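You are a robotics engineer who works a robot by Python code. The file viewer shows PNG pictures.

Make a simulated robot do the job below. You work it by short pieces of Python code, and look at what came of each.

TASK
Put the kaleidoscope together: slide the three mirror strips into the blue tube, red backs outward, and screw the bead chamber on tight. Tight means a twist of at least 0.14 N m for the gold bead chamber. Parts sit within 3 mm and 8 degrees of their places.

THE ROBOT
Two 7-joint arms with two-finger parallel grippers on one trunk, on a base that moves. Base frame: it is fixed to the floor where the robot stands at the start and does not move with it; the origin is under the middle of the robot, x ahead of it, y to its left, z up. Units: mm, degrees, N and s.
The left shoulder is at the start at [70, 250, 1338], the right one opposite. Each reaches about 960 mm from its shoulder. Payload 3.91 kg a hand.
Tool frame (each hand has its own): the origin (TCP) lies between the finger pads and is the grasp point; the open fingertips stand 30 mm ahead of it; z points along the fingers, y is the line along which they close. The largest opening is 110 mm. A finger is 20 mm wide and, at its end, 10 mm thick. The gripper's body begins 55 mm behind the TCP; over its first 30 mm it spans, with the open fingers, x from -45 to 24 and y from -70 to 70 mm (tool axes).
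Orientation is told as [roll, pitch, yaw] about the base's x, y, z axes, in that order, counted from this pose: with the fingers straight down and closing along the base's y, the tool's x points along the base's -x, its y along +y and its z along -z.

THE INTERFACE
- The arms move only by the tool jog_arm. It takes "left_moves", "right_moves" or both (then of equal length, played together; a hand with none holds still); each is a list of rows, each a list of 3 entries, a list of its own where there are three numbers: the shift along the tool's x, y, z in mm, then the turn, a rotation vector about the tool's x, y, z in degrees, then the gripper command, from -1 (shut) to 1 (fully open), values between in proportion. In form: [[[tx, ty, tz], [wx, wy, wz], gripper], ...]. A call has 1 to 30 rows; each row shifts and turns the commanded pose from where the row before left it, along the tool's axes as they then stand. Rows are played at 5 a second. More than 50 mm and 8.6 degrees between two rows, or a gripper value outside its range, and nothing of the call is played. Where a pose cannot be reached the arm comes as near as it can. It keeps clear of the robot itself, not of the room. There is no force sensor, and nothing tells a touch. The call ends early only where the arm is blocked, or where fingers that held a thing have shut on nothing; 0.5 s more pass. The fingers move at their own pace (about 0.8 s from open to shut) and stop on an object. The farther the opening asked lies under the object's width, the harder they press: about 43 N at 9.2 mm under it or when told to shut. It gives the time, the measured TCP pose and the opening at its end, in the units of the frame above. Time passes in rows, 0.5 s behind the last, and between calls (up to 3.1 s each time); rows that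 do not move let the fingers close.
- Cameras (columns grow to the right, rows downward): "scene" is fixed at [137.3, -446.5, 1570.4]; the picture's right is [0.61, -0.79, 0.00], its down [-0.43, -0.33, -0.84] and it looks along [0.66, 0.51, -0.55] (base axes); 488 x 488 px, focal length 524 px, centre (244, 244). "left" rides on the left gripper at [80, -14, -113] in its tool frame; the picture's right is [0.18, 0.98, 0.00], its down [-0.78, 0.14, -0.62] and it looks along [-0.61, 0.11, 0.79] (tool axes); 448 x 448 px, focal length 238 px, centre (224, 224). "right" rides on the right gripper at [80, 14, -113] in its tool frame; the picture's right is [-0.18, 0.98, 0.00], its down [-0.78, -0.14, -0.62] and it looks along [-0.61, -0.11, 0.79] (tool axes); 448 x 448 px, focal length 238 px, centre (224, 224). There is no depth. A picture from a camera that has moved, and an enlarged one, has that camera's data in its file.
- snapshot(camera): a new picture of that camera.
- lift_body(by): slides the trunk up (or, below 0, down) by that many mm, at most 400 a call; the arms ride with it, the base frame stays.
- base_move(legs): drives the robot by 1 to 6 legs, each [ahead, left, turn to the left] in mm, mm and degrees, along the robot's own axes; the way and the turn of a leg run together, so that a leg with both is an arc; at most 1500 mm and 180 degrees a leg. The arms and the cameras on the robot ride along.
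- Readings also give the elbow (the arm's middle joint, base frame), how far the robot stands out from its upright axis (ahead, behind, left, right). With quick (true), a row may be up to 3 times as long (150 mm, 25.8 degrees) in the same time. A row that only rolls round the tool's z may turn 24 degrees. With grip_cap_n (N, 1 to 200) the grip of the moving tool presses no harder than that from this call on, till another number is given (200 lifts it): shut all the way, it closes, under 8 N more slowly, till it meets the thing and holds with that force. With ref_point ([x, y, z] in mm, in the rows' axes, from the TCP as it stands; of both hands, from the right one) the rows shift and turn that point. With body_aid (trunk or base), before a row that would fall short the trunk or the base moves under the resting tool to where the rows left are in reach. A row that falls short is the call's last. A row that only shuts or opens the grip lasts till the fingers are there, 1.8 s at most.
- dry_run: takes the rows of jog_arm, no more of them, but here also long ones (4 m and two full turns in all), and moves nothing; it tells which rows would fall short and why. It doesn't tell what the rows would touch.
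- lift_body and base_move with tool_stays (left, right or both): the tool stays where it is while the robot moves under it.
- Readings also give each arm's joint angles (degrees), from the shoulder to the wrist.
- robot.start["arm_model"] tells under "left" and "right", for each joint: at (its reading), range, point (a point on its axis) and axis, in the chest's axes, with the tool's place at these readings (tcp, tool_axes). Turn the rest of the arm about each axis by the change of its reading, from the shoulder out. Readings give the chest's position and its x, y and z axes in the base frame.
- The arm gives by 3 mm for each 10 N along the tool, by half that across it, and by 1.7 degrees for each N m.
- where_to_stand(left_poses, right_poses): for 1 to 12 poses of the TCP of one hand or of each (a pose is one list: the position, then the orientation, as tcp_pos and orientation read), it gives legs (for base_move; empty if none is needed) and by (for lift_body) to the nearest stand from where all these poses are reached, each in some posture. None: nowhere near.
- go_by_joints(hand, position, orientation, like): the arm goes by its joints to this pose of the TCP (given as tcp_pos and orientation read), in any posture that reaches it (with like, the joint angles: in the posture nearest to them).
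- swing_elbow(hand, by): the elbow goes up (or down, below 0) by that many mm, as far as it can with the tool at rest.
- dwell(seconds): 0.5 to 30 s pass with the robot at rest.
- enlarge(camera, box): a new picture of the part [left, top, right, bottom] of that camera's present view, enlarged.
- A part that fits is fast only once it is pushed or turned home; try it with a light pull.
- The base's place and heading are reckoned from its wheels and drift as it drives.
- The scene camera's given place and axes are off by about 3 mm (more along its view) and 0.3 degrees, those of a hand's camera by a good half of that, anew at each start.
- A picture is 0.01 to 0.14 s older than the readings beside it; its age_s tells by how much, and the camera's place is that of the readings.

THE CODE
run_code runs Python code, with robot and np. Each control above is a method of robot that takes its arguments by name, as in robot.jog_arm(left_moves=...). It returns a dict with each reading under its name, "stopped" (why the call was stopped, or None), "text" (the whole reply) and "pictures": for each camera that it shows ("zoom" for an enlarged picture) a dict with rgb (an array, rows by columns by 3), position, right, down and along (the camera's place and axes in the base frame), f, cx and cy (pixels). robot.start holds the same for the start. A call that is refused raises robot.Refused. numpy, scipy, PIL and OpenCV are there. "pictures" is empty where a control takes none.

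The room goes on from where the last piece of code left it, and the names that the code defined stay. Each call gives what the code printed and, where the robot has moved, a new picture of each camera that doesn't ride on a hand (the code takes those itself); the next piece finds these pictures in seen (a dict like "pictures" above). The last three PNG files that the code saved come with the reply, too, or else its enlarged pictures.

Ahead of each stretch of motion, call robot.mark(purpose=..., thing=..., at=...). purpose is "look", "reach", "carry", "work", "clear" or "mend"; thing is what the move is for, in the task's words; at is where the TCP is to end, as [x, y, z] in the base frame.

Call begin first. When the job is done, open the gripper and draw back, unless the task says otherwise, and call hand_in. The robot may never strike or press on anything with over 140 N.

Request:
begin()

```text
The code runs in /workdir/runs/start0.
time: 0.0
left_tcp_pos: [494.4, 189.4, 1192.0]
left_orientation: [0.0, 0.1, 0.0]
left_grip_width: 110.1
left_joint angles: [81.9, 46.4, -72.9, 119.0, -89.6, 102.5, -108.2]
left_elbow: [359.6, 529.0, 1302.1]
right_tcp_pos: [584.7, -242.1, 1259.5]
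right_orientation: [0.1, 0.1, 0.0]
right_grip_width: 110.0
right_joint angles: [93.0, 46.2, -76.9, 101.0, -85.1, 104.4, -124.4]
right_elbow: [357.6, -525.0, 1357.7]
trunk travel left (down, up): [-773.0, 167.0]
robot x, y, heading: [0.9, -0.9, -0.0]
stands out: [638.0, 290.0, 604.0, 605.0]
chest position: [4.9, -0.2, 1337.4]
chest axes: [[1.0, 0.0, -0.004], [0.0, 1.0, 0.0001], [0.004, -0.0001, 1.0]]
at 0 s; pictures: scene
```

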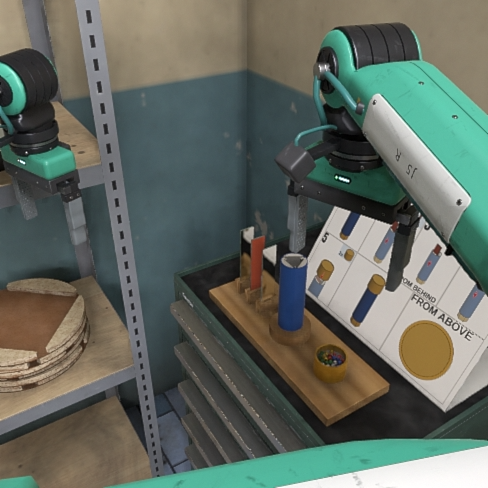

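```python
from PIL import Image
import json
def sv(p,name,scale=1):
    im=Image.fromarray(np.array(p['rgb']).astype(np.uint8))
    if scale!=1: im=im.resize((im.width*scale,im.height*scale),Image.LANCZOS)
    im.save(name)
r=robot.enlarge(camera='scene',box=[200,210,360,370]); z1=r['pictures']['zoom']; print(r['text']); print({k:v for k,v in z1.items() if k!='rgb'}, z1['rgb'].shape)
sv(z1,'a.png',2)
r=robot.enlarge(camera='scene',box=[290,190,488,410]); z2=r['pictures']['zoom']; sv(z2,'b.png',2)
r=robot.snapshot(camera='right'); R0=r['pictures']['right']; sv(R0,'c.png',2); print({k:v for k,v in R0.items() if k!='rgb'})
print(robot.start.keys()); print(robot.start['arm_model'])
```

```text
3.05 times; it has an f, cx and cy of its own
{'position': array([ 137.3, -446.5, 1570.4]), 'right': array([ 0.6092, -0.793 ,  0.    ]), 'down': array([-0.4333, -0.3329, -0.8375]), 'along': array([ 0.6641,  0.5102, -0.5464]), 'f': 1596.6, 'cx': 134.2, 'cy': 103.7, 'age_s': 0.049} (488, 488, 3)
{'position': array([ 503.9, -225.3, 1371.3]), 'right': array([ 0.1797,  0.9837, -0.0012]), 'down': array([ 0.7754, -0.1408,  0.6156]), 'along': array([ 0.6055, -0.1116, -0.7881]), 'f': 237.7, 'cx': 224.0, 'cy': 224.0, 'age_s': 0.021}
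dict_keys(['stopped', 'text', 'time', 'left_tcp_pos', 'left_orientation', 'left_grip_width', 'left_joint angles', 'left_elbow', 'right_tcp_pos', 'right_orientation', 'right_grip_width', 'right_joint angles', 'right_elbow', 'trunk travel left (down, up)', 'robot x, y, heading', 'stands out', 'chest position', 'chest axes', 'pictures', 'arm_model'])
{'left': {'at': [81.94, 46.41, -72.88, 118.97, -89.58, 102.47, -108.21], 'range': [[-66.0, 170.0], [-23.0, 147.0], [-147.0, 147.0], [2.0, 144.0], [-164.0, 164.0], [-115.0, 115.0], [-172.0, 172.0]], 'point': [[64.7, 174.5, 0.6], [64.7, 250.1, 0.6], [146.7, 337.0, -10.7], [352.4, 526.6, -33.1], [407.4, 423.1, -7.0], [483.9, 189.8, 48.0], [484.3, 189.8, -7.0]], 'axis': [[0.0, -1.0, 0.0001], [0.1362, 0.0001, 0.9907], [-0.6831, -0.7243, 0.094], [0.0811, -0.2031, -0.9758], [-0.3041, 0.9273, -0.2183], [0.9497, 0.313, 0.0063], [-0.0067, 0.0003, 1.0]], 'slides': [False, False, False, False, False, False, False], 'tcp': [485.2, 189.8, -142.0], 'tool_axes': [[-1.0, -0.0004, -0.0067], [-0.0004, 1.0, -0.0003], [0.0067, -0.0003, -1.0]]}, 'right': {'at': [92.95, 46.22, -76.91, 100.97, -85.11, 104.43, -124.38], 'range': [[-66.0, 170.0], [-23.0, 147.0], [-147.0, 147.0], [2.0, 144.0], [-164.0, 164.0], [-115.0, 115.0], [-172.0, 172.0]], 'point': [[64.7, -174.3, 0.6], [64.7, -249.9, 0.6], [147.6, -336.5, 5.2], [354.8, -525.2, 21.3], [435.6, -442.2, 53.0], [572.9, -241.2, 116.6], [573.2, -241.2, 61.6]], 'axis': [[0.0, -1.0, 0.0001], [0.0555, -0.0001, -0.9985], [0.6909, -0.722, 0.0384], [-0.2173, -0.1566, 0.9635], [0.5455, 0.799, 0.2529], [-0.825, 0.5651, -0.0057], [0.0069, 0.0, -1.0]], 'slides': [False, False, False, False, False, False, False], 'tcp': [574.2, -241.2, -73.4], 'tool_axes': [[-1.0, 0.0005, -0.0069], [0.0005, 1.0, 0.0], [0.0069, 0.0,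 -1.0]]}}
at 0 s; pictures: a.png, b.png, c.png
```

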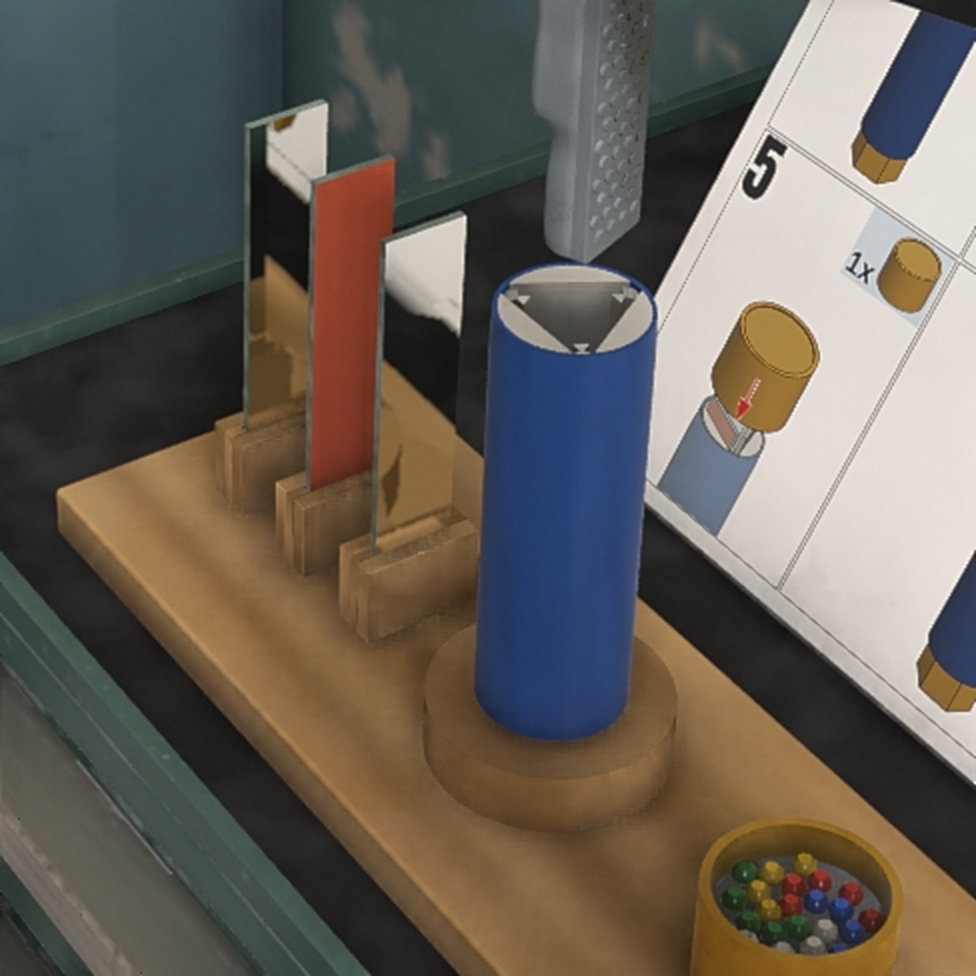

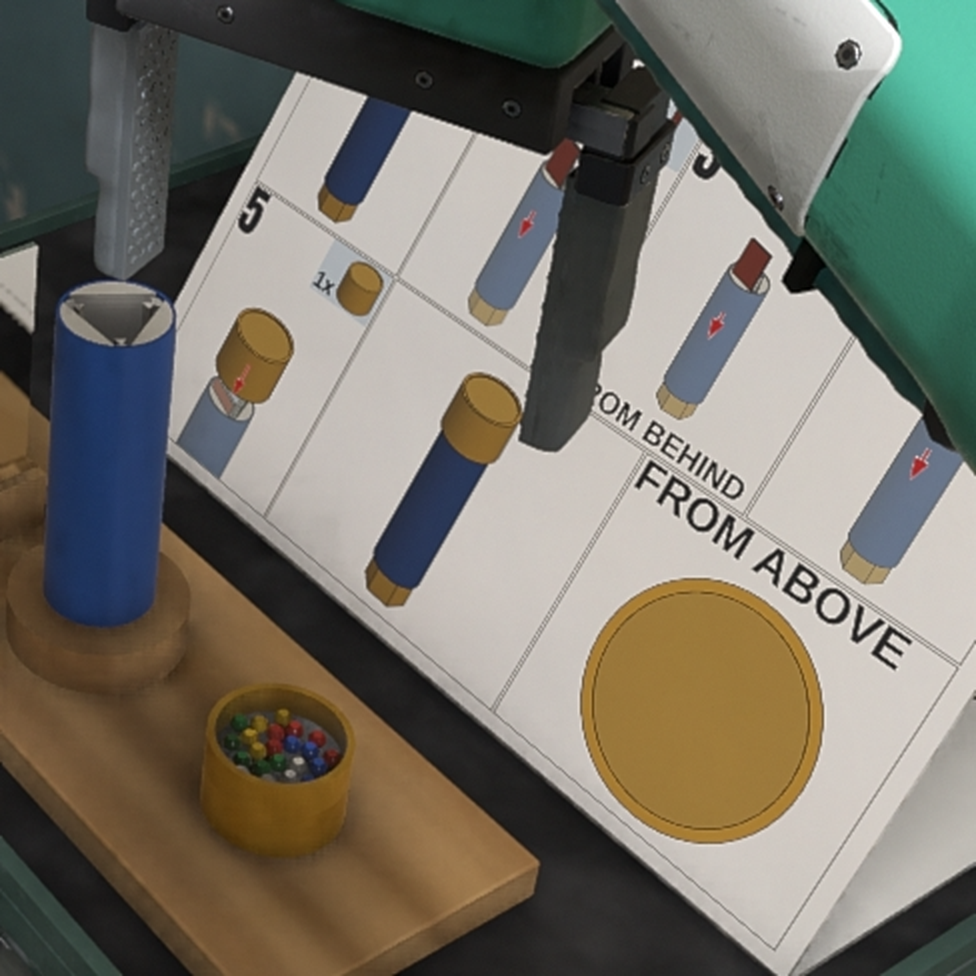

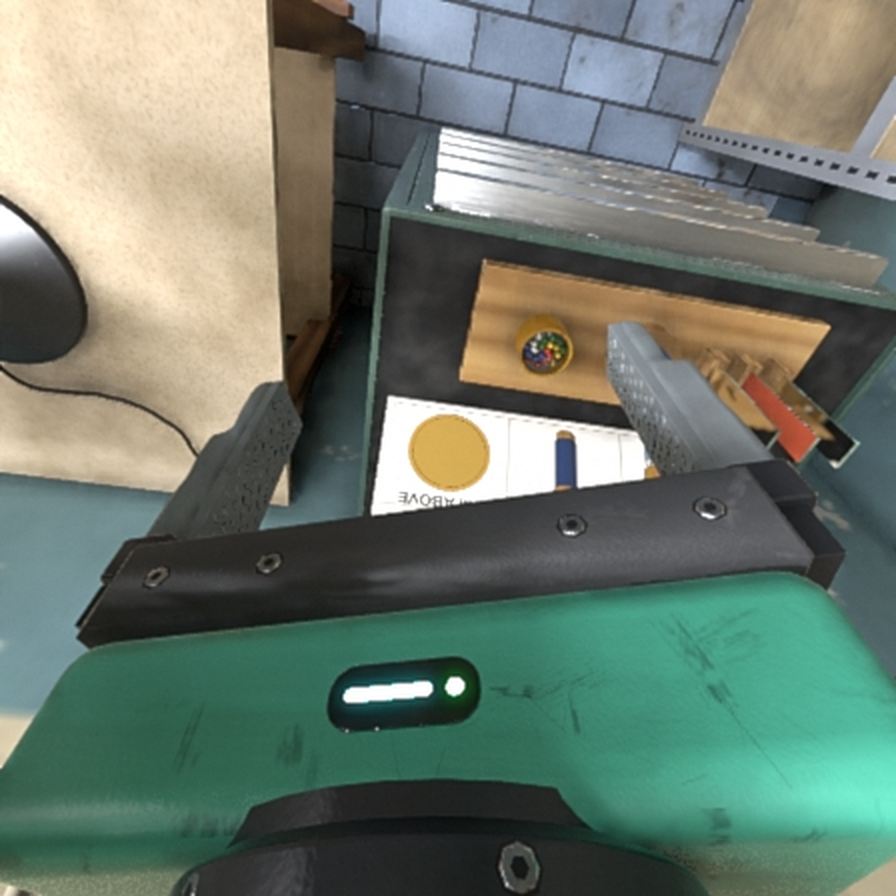

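```python
def zoom(cam,box):
    return robot.enlarge(camera=cam,box=[float(b) for b in box])['pictures']['zoom']
def cat(ps,name,scale=1):
    ims=[np.array(p['rgb']).astype(np.uint8) for p in ps]
    h=max(i.shape[0] for i in ims)
    ims=[np.pad(i,((0,h-i.shape[0]),(0,0),(0,0))) for i in ims]
    im=Image.fromarray(np.hstack(ims)); im=im.resize((int(im.width*scale),int(im.height*scale)),Image.LANCZOS); im.save(name)
zc=zoom('scene',[300,332,360,392]); zt=zoom('scene',[273,240,313,280])
cat([zc,zt],'a.png',2)
zrc=zoom('right',[240,140,310,210]); zrs=zoom('right',[340,150,440,250])
cat([zrc,zrs],'b.png',2)
L0=robot.snapshot(camera='left')['pictures']['left']; sv(L0,'c.png',2)
```

```text
at 0 s; pictures: a.png, b.png, c.png
```

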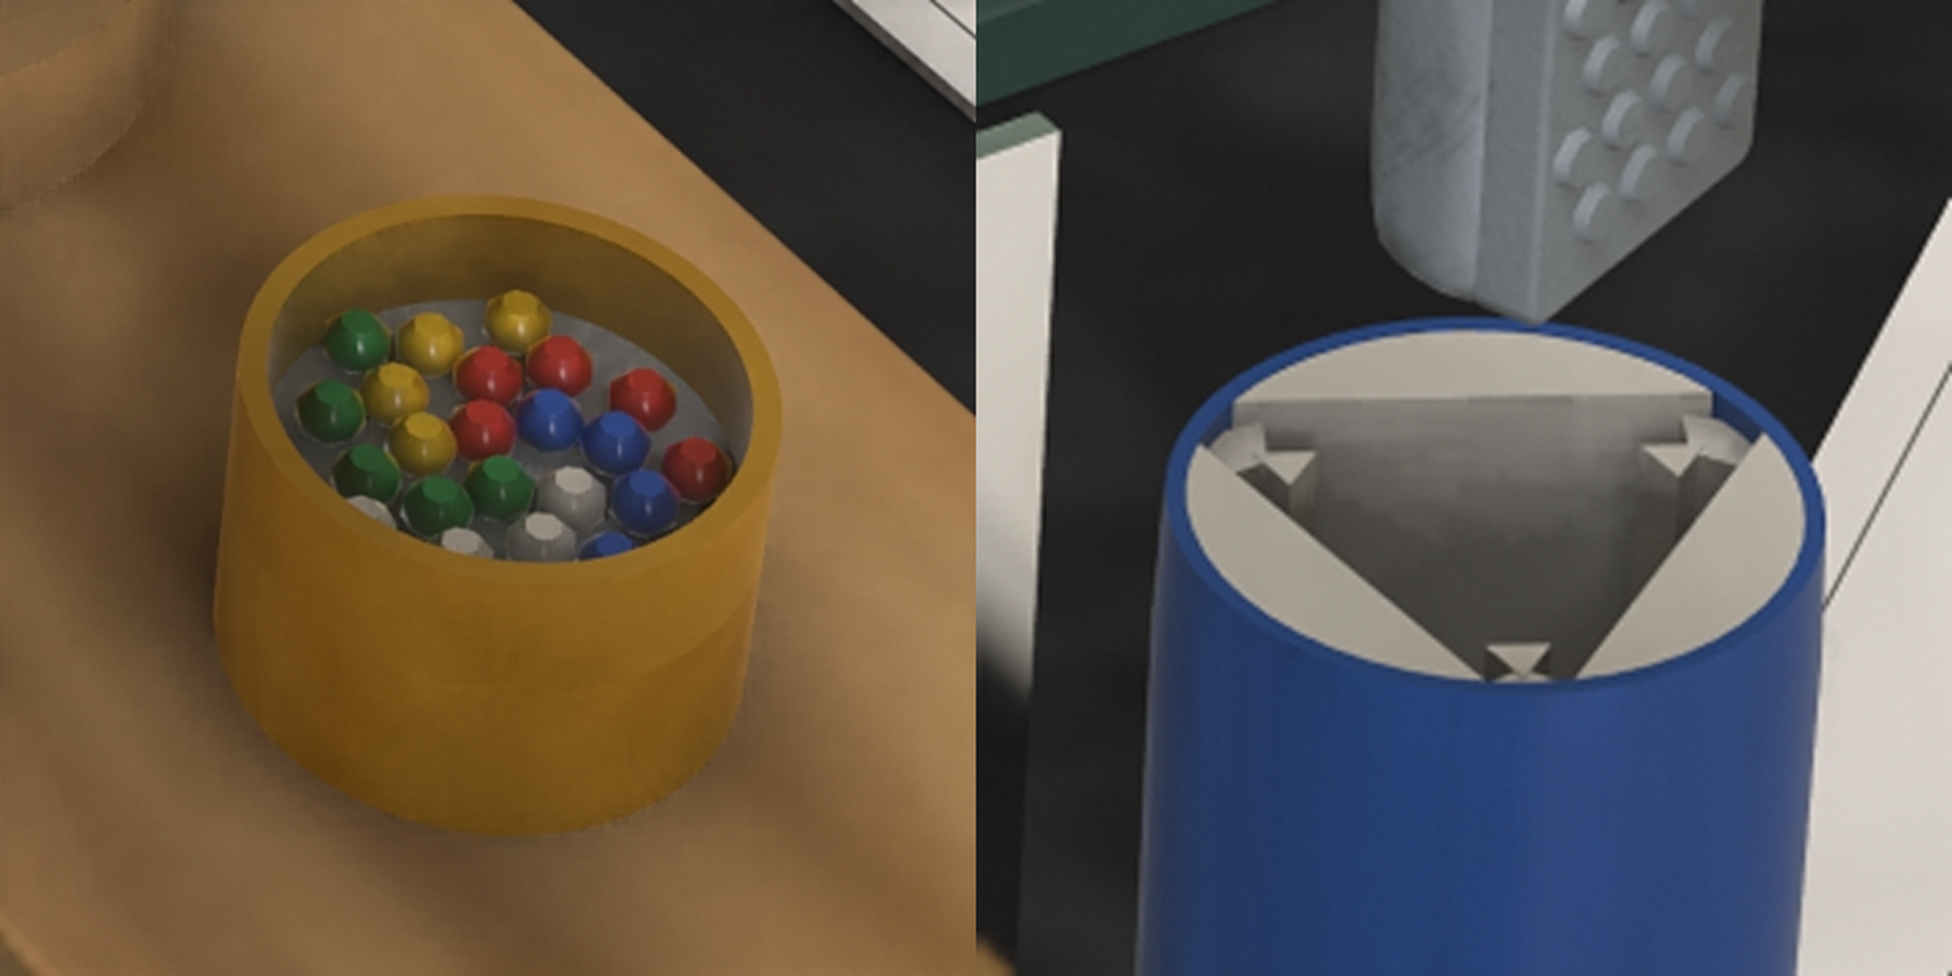

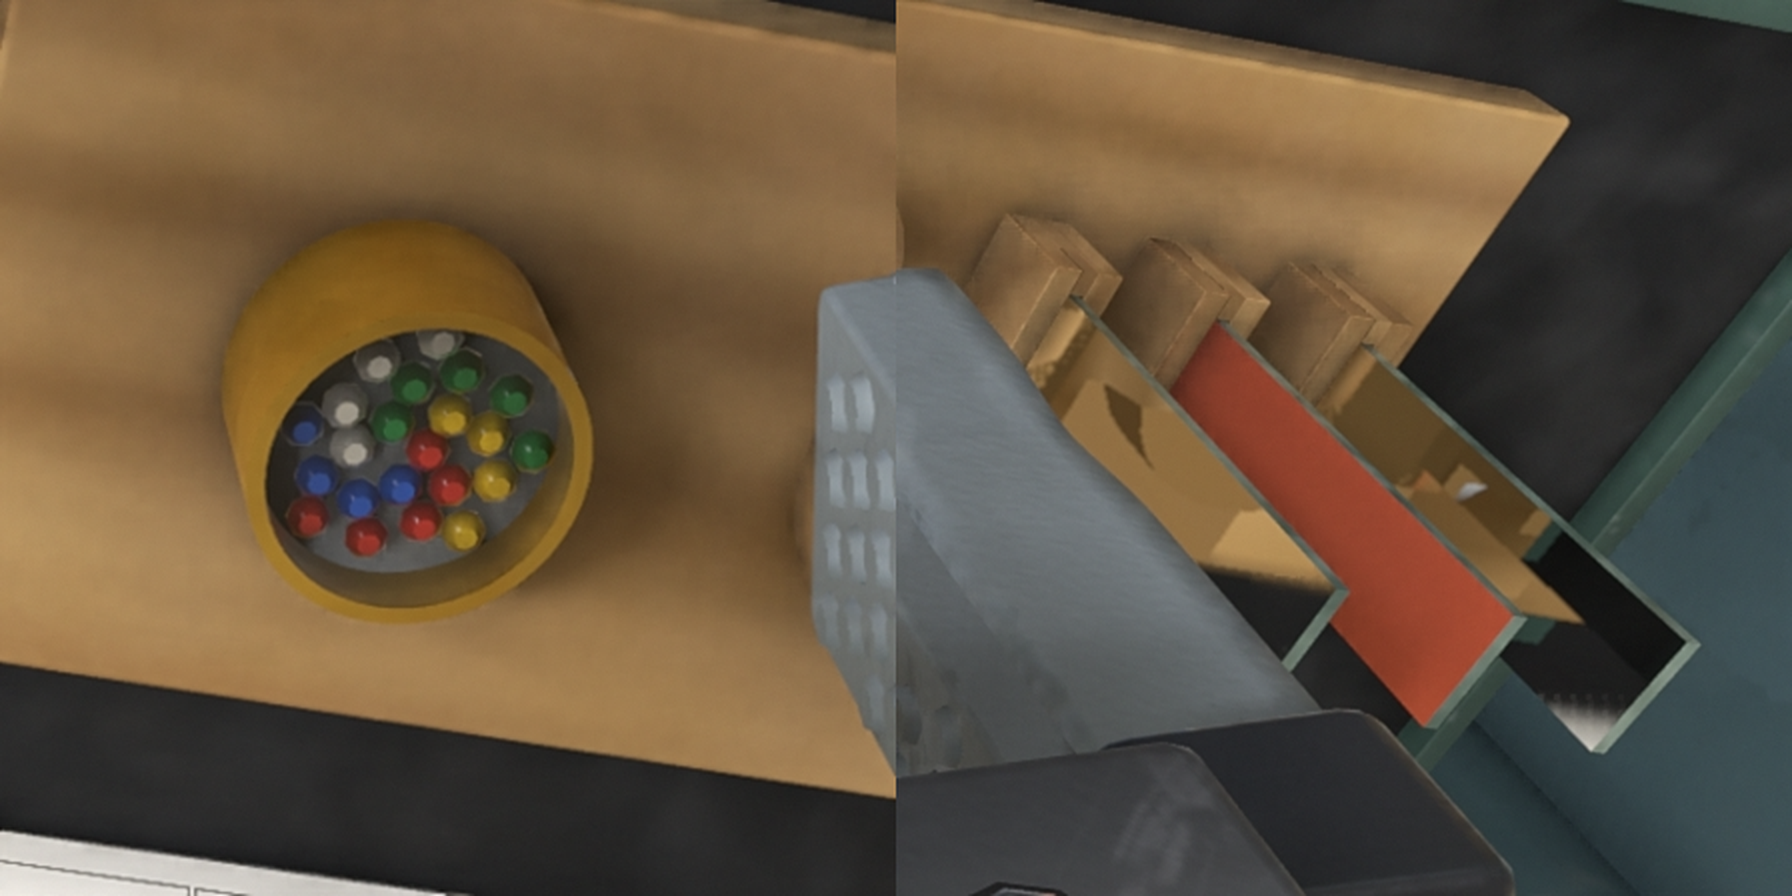

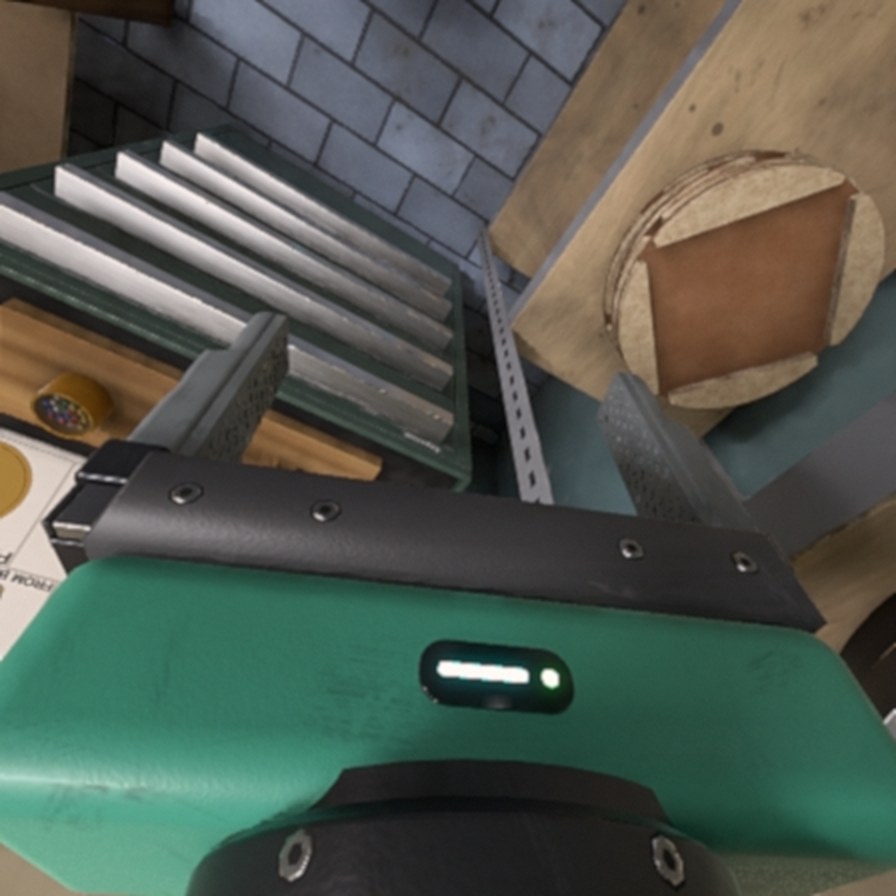

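```python
from scipy.spatial.transform import Rotation as Rot
from scipy.optimize import least_squares
import cv2
np.set_printoptions(precision=2,suppress=True)
def ray(p,u,v):
    d=np.array(p['along'])+np.array(p['right'])*(u-p['cx'])/p['f']+np.array(p['down'])*(v-p['cy'])/p['f']
    return np.array(p['position'],float), d/np.linalg.norm(d)
def tri(obs):
    A=np.zeros((3,3));b=np.zeros(3);rs=[]
    for p,u,v in obs:
        o,d=ray(p,u,v); M=np.eye(3)-np.outer(d,d); A+=M;b+=M@o; rs.append((o,M))
    X=np.linalg.solve(A,b)
    return X,[round(float(np.linalg.norm(M@(X-o))),2) for o,M in rs]
def onz(p,u,v,z):
    o,d=ray(p,u,v); return o+d*(z-o[2])/d[2]
def proj(p,X):
    X=np.atleast_2d(X)-np.array(p['position']); zz=X@np.array(p['along'])
    return np.stack([p['cx']+p['f']*(X@np.array(p['right']))/zz,p['cy']+p['f']*(X@np.array(p['down']))/zz],-1)
for n,a,b in [('A near',(246,124),(1695,643)),('A far',(325,101),(1598,752)),('B near',(313,180),(1520,619)),('B far',(392,157),(1432,726)),('C near',(384,239),(1343,592)),('board corner',(58,492),(1568,122))]:
    print(n,tri([(z1,a[0]/2,a[1]/2),(zrs,(b[0]-896)/2,b[1]/2)]))
print('chamber top',tri([(zc,510/2,388/2),(zrc,420/2,467/2)]))
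zs=zoom('scene',[232,218,292,278]); zrs2=zoom('right',[380,195,440,255])
cat([zs,zrs2],'a.png',2)
```

```text
A near (array([ 825.28,   90.54, 1032.44]), [0.62, 0.62])
A far (array([ 851.7 ,   79.15, 1033.05]), [0.03, 0.03])
B near (array([ 813.7 ,   55.15, 1031.03]), [0.37, 0.37])
B far (array([ 840.17,   44.54, 1030.86]), [0.41, 0.41])
C near (array([ 800.18,   18.35, 1031.16]), [0.03, 0.03])
board corner (array([796.59, 153.34, 870.84]), [0.24, 0.24])
chamber top (array([ 752.86, -165.33,  906.59]), [0.66, 0.66])
at 0 s; pictures: a.png
```

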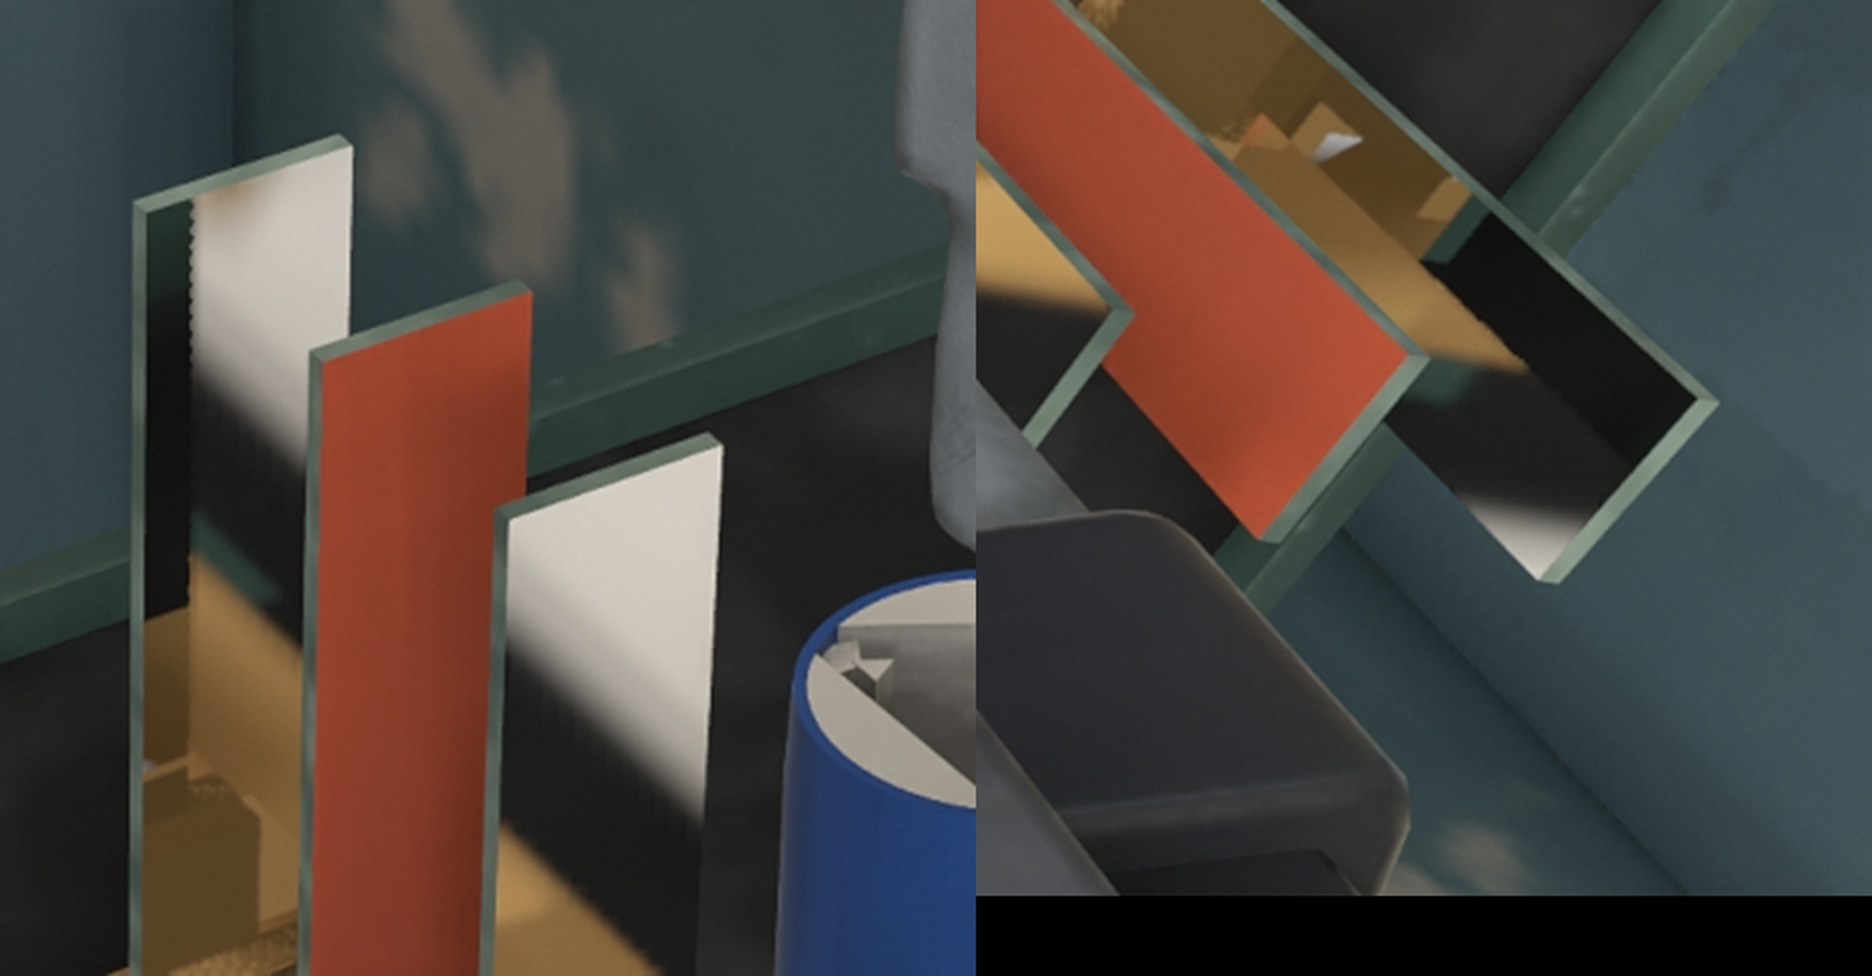

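```python
P={}
for n,a,b in [('A nf',(146,213),(1697,399)),('A nb',(134,203),(1719,403)),('A ff',(352,147),(1540,578)),('A fb',(339,135),(1559,583)),
              ('B nf',(323,363),(1408,354)),('B nb',(310,351),(1429,358)),('B ff',(532,292),(1259,539)),('B fb',(518,281),(1279,543)),
              ('C nf',(509,520),(1113,309)),('C nb',(495,508),(1135,313))]:
    P[n],e=tri([(zs,a[0]/2,a[1]/2),(zrs2,(b[0]-976)/2,b[1]/2)]); print(n,P[n],e, onz(zs,a[0]/2,a[1]/2,1031))
for n,a in [('C ff',(723,445)),('C fb',(708,432))]:
    print(n,onz(zs,a[0]/2,a[1]/2,1031))
zb=zoom('scene',[260,295,320,355]); sv(zb,'a.png',2)
zb2=zoom('scene',[228,265,288,325]); sv(zb2,'b.png',2)
for z in (1030,1040,1050,1060,1070): print(z,onz(zt,(1496-976)/2,504/2,z),np.linalg.norm(onz(zt,(1167-976)/2,490/2,z)-onz(zt,(1826-976)/2,518/2,z)))
print('board',[onz(seen['scene'] if 'seen' in globals() and 'scene' in seen else robot.start['pictures']['scene'],u,v,870) for u,v in [(209.5,290.6),(326,421),(399,384)]])
```

```text
A nf [ 826.84   90.49 1030.23] [0.26, 0.26] [ 826.     90.07 1031.  ]
A nb [ 828.29   93.54 1029.86] [0.17, 0.17] [ 826.93   92.63 1031.  ]
A ff [ 851.3    78.1  1032.63] [0.11, 0.11] [ 853.41   79.53 1031.  ]
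A fb [ 853.08   81.25 1032.21] [0.03, 0.03] [ 854.71   82.48 1031.  ]
B nf [ 813.41   54.   1030.05] [0.01, 0.01] [ 812.22   53.13 1031.  ]
B nb [ 814.38   56.59 1030.18] [0.05, 0.05] [ 813.38   55.9  1031.  ]
B ff [ 840.15   43.27 1030.78] [0.22, 0.22] [ 839.83   42.79 1031.  ]
B fb [ 841.8    46.4  1030.25] [0.14, 0.14] [ 840.81   45.54 1031.  ]
C nf [ 800.64   18.02 1029.37] [0.11, 0.11] [ 798.63   16.49 1031.  ]
C nb [ 801.86   20.86 1029.21] [0.1, 0.1] [ 799.66   19.2  1031.  ]
C ff [ 826.33    6.   1031.  ]
C fb [ 827.54    8.93 1031.  ]
1030 [ 805.78  -47.23 1030.  ] 48.49878750030215
1040 [ 793.41  -54.62 1040.  ] 47.60132659171029
1050 [ 781.04  -62.01 1050.  ] 46.70386568311833
1060 [ 768.67  -69.4  1060.  ] 45.80640477452659
1070 [ 756.3   -76.78 1070.  ] 44.90894386593476
board [array([797.58, 154.5 , 870.  ]), array([ 654.87, -215.64,  870.  ]), array([ 799.72, -277.05,  870.  ])]
at 0 s; pictures: a.png, b.png
```

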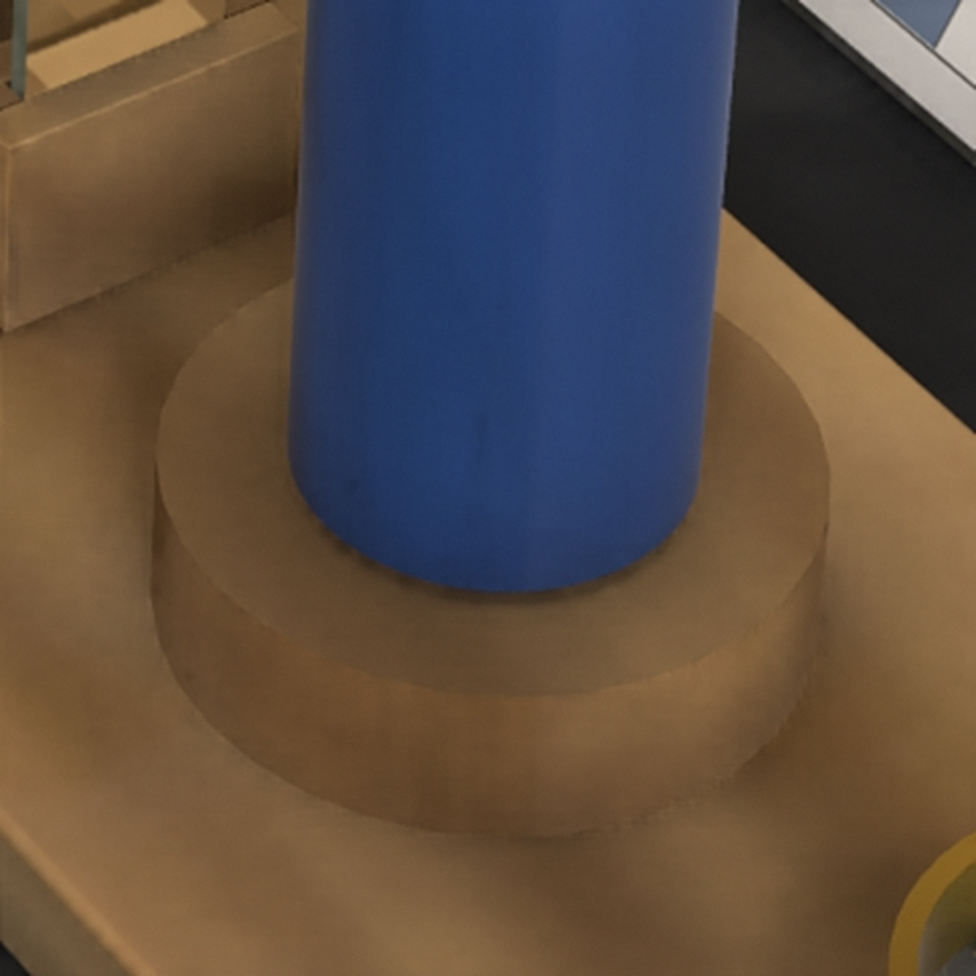

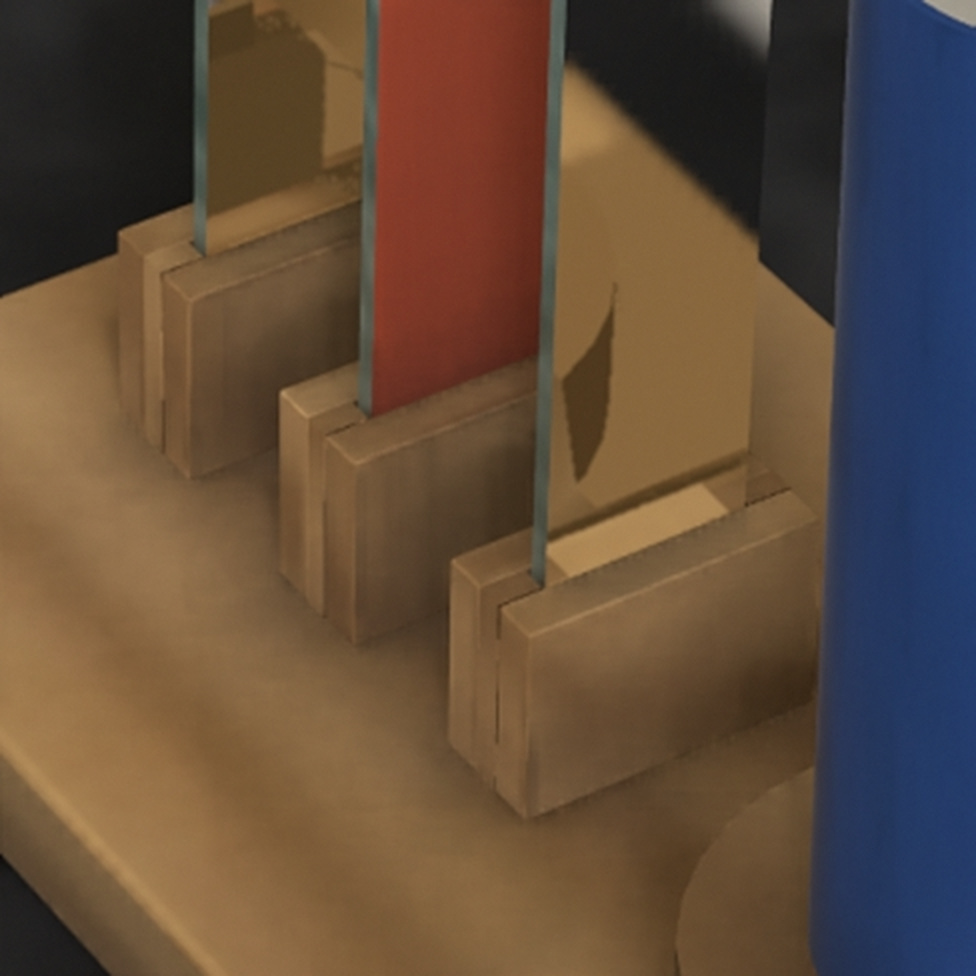

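```python
def fitc(pts):
    pts=np.array(pts)[:,:2]
    A=np.c_[2*pts,np.ones(len(pts))]; s=np.linalg.lstsq(A,(pts**2).sum(1),rcond=None)[0]
    r=np.sqrt(s[2]+s[0]**2+s[1]**2); return s[:2],r,np.std(np.linalg.norm(pts-s[:2],axis=1))
bot=[(153,615),(175,680),(240,760),(330,810),(430,833),(530,838),(630,822),(730,780),(800,700)]
top=[(157,450),(175,380),(230,315),(290,280),(716,312),(780,370),(828,470),(815,560),(750,635),(650,680),(520,695),(400,682),(280,635),(190,550)]
print(fitc([onz(zb,u/2,v/2,870) for u,v in bot]))
for z in (885,890,895): print(z,fitc([onz(zb,u/2,v/2,z) for u,v in top]))
tb=[(290,460),(305,503),(350,550),(420,582),(500,593),(580,584),(650,552),(692,505)]
for z in (885,890,895): print(z,fitc([onz(zb,u/2,v/2,z) for u,v in tb]))
for n,a,b in [('A',(191,478),(190,300)),('B',(358,645),(357,463)),('C',(528,820),(529,636))]:
    X=onz(zb2,a[0]/2,a[1]/2,870); 
    o,d=ray(zb2,b[0]/2,b[1]/2); t=((X-o)[:2]@d[:2])/(d[:2]@d[:2]); print(n,X,o+t*d)
for n,a in [('A',(206,254)),('B',(372,416)),('C',(545,586))]: print(n,onz(zb2,a[0]/2,a[1]/2,900))
zT=1045
for n,a in dict(far1=(1234,402),far2=(1711,393),l1=(1199,443),l2=(1484,679),r1=(1763,433),r2=(1580,677),c=(1496,504)).items():
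    print(n,onz(zt,(a[0]-976)/2,a[1]/2,zT))
```

```text
(array([793.62, -54.3 ]), np.float64(39.69540357840464), np.float64(0.3137009935247914))
885 (array([800.97, -50.14]), np.float64(40.144466396699684), np.float64(0.2563432476237663))
890 (array([796.13, -53.03]), np.float64(39.85161210435134), np.float64(0.25447322101423137))
895 (array([791.29, -55.92]), np.float64(39.55875781198716), np.float64(0.2526031944046863))
885 (array([802.43, -49.13]), np.float64(24.552170875380675), np.float64(0.16931534978207205))
890 (array([797.58, -52.03]), np.float64(24.37306253810506), np.float64(0.1680801925761415))
895 (array([792.73, -54.93]), np.float64(24.193954200818297), np.float64(0.16684503537031747))
A [827.01  94.82 870.  ] [827.01  94.82 899.32]
B [813.16  56.97 870.  ] [812.98  57.22 899.6 ]
C [799.01  19.81 870.  ] [798.78  20.13 899.56]
A [835.33  98.66 900.  ]
B [821.34  61.14 900.  ]
C [807.32  23.91 900.  ]
far1 [ 786.52  -36.17 1045.  ]
far2 [ 808.6   -63.03 1045.  ]
l1 [ 780.62  -37.09 1045.  ]
l2 [ 768.61  -69.36 1045.  ]
r1 [ 806.55  -68.75 1045.  ]
r2 [ 772.93  -74.59 1045.  ]
c [ 787.22  -58.31 1045.  ]
at 0 s; pictures: none, as the robot has not moved
```

```python
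S0=robot.snapshot(camera='scene')['pictures']['scene']; sv(S0,'a.png',3)
print('shelf corner',tri([(S0,133,372),(L0,513/2,326/2)]))
print('cab corners',onz(R0,385/2,208/2,870),onz(L0,462/2,487/2,870),onz(S0,176,276,870))
print('card',onz(R0,387/2,397/2,856),onz(S0,446,410,856),onz(S0,306,290,856))
print('bench', [onz(R0,u/2,v/2,z) for z in (750,900) for u,v in [(272,0),(288,500)]])
print('shelf edge',[onz(L0,u/2,v/2,780) for u,v in [(513,326),(735,0)]])
for hand in ('left','right'):
    poses=[[840,86,1040,0,0,-21],[840,86,1220,0,0,-21],[793,-54,1220,0,0,-50],[793,-54,1220,0,0,10],[793,-54,1220,0,0,70],[793,-54,1070,0,0,70],[753,-165,915,0,0,0]]
    r=robot.where_to_stand(**{hand+'_poses':poses}); print(hand,r['text'])
```

```text
shelf corner (array([699.21, 332.97, 589.49]), [1.59, 1.59])
cab corners [ 590.7  -303.26  870.  ] [803.65 263.86 870.  ] [791.86 248.35 870.  ]
card [ 805.16 -359.69  856.  ] [ 807.53 -359.71  856.  ] [941.79  -0.54 856.  ]
bench [array([ 416.81, -381.15,  750.  ]), array([1047.12, -620.38,  750.  ]), array([ 437.83, -343.52,  900.  ]), array([ 915.97, -525.  ,  900.  ])]
shelf edge [array([624.47, 290.63, 780.  ]), array([322.94, 394.12, 780.  ])]
left legs: [[225.0, -75.0, 0.0]]
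by: 0.0
right legs: [[225.0, 75.0, 0.0]]
by: 0.0
at 0 s; pictures: scene, a.png
```

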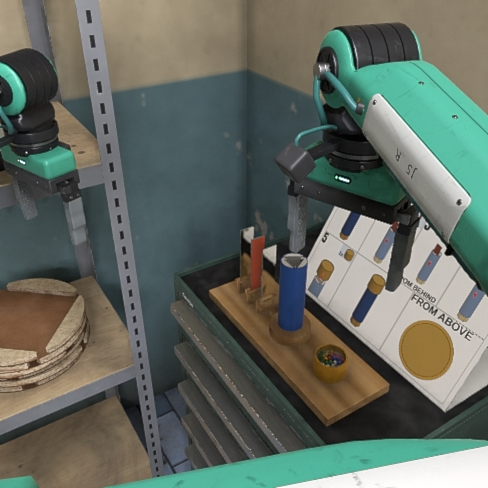

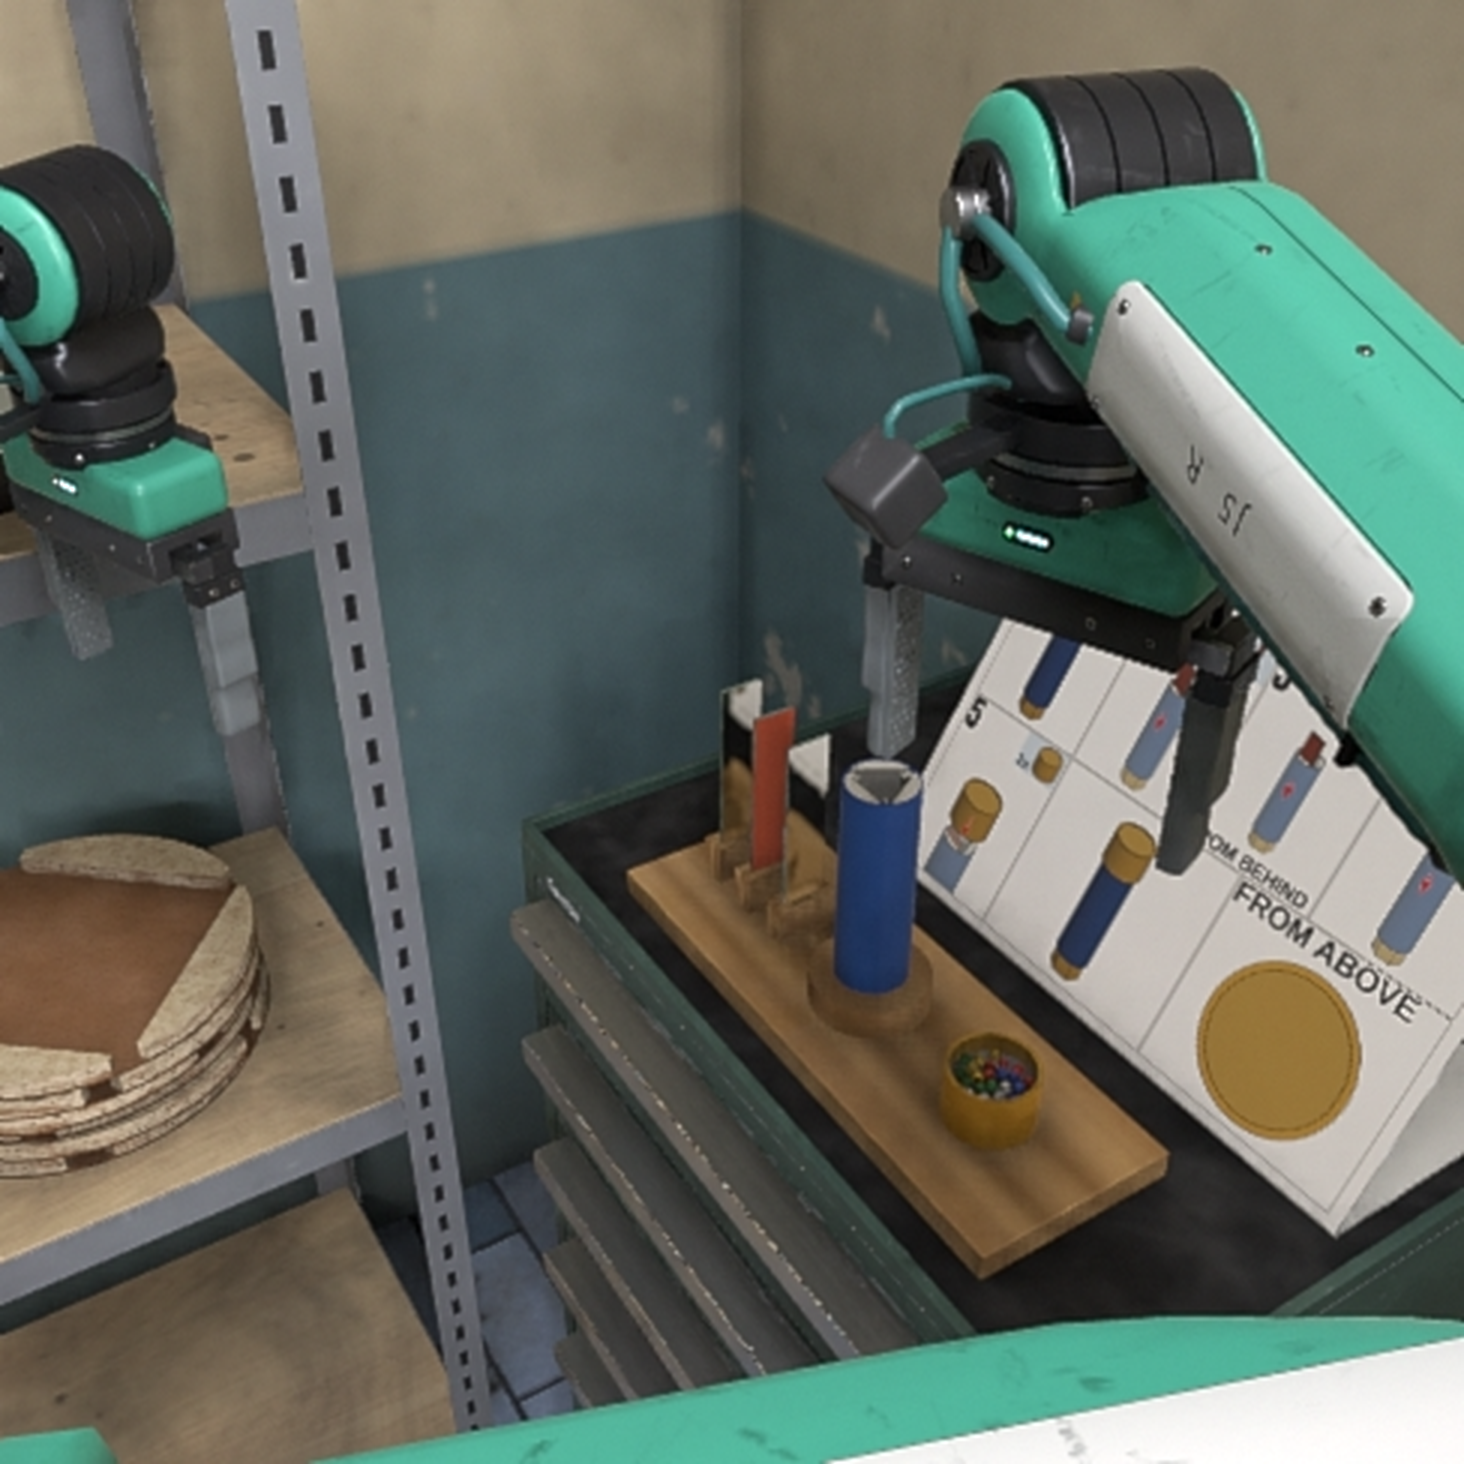

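```python
def onvert(p,u,v,X):
    o,d=ray(p,u,v); t=((np.array(X)[:2]-o[:2])@d[:2])/(d[:2]@d[:2]); return o+t*d
U=onvert(S0,303/3,495/3,[699,333]); print('upper shelf corner',U)
print('front edge',onz(S0,0,558/3,U[2]),'back corner',onz(S0,175/3,305/3,U[2]))
print('lower edge',onz(L0,735/2,0,589),onz(S0,0,1268/3,589))
print('black thing',onz(L0,845/2,665/2,U[2]),onz(L0,895/2,620/2,U[2]),onz(S0,10/3,505/3,U[2]))
cat([zoom('left',[348,200,448,400]),zoom('scene',[0,110,90,200])],'a.png',2)
cat([zoom('right',[0,60,160,220]),zoom('right',[100,0,260,160])],'b.png',2)
# arm model
AM=robot.start['arm_model']
def fk(hand,q):
    m=AM[hand]; T=np.eye(4); pts=[]
    for i in range(7):
        p=np.array(m['point'][i]);a=np.array(m['axis'][i]);a=a/np.linalg.norm(a)
        pts.append(T[:3,:3]@p+T[:3,3])
        R=Rot.from_rotvec(a*np.radians(q[i]-m['at'][i])).as_matrix(); Ti=np.eye(4);Ti[:3,:3]=R;Ti[:3,3]=p-R@p; T=T@Ti
    return T[:3,:3]@np.array(m['tcp'])+T[:3,3], T[:3,:3]@np.array(m['tool_axes']).T, np.array(pts)
q=list(AM['right']['at'])
for e in (2,20,30,40,50,60,70,80):
    q[3]=e; p=fk('right',q)[2]; print(e,np.linalg.norm(p[5]-p[1]))
```

```text
upper shelf corner [ 701.07  331.5  1149.87]
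front edge [ 534.24  403.34 1149.87] back corner [ 883.96  717.28 1149.87]
lower edge [289.86 473.89 589.  ] [411.21 457.03 589.  ]
black thing [ 660.5   478.96 1149.87] [ 609.95  472.49 1149.87] [ 578.9   465.92 1149.87]
2 770.5570790624931
20 765.2526908388177
30 754.1489081660716
40 737.3150626713997
50 714.8799370791586
60 687.0152664057517
70 653.9345358809776
80 615.8915255452946
at 0 s; pictures: a.png, b.png
```

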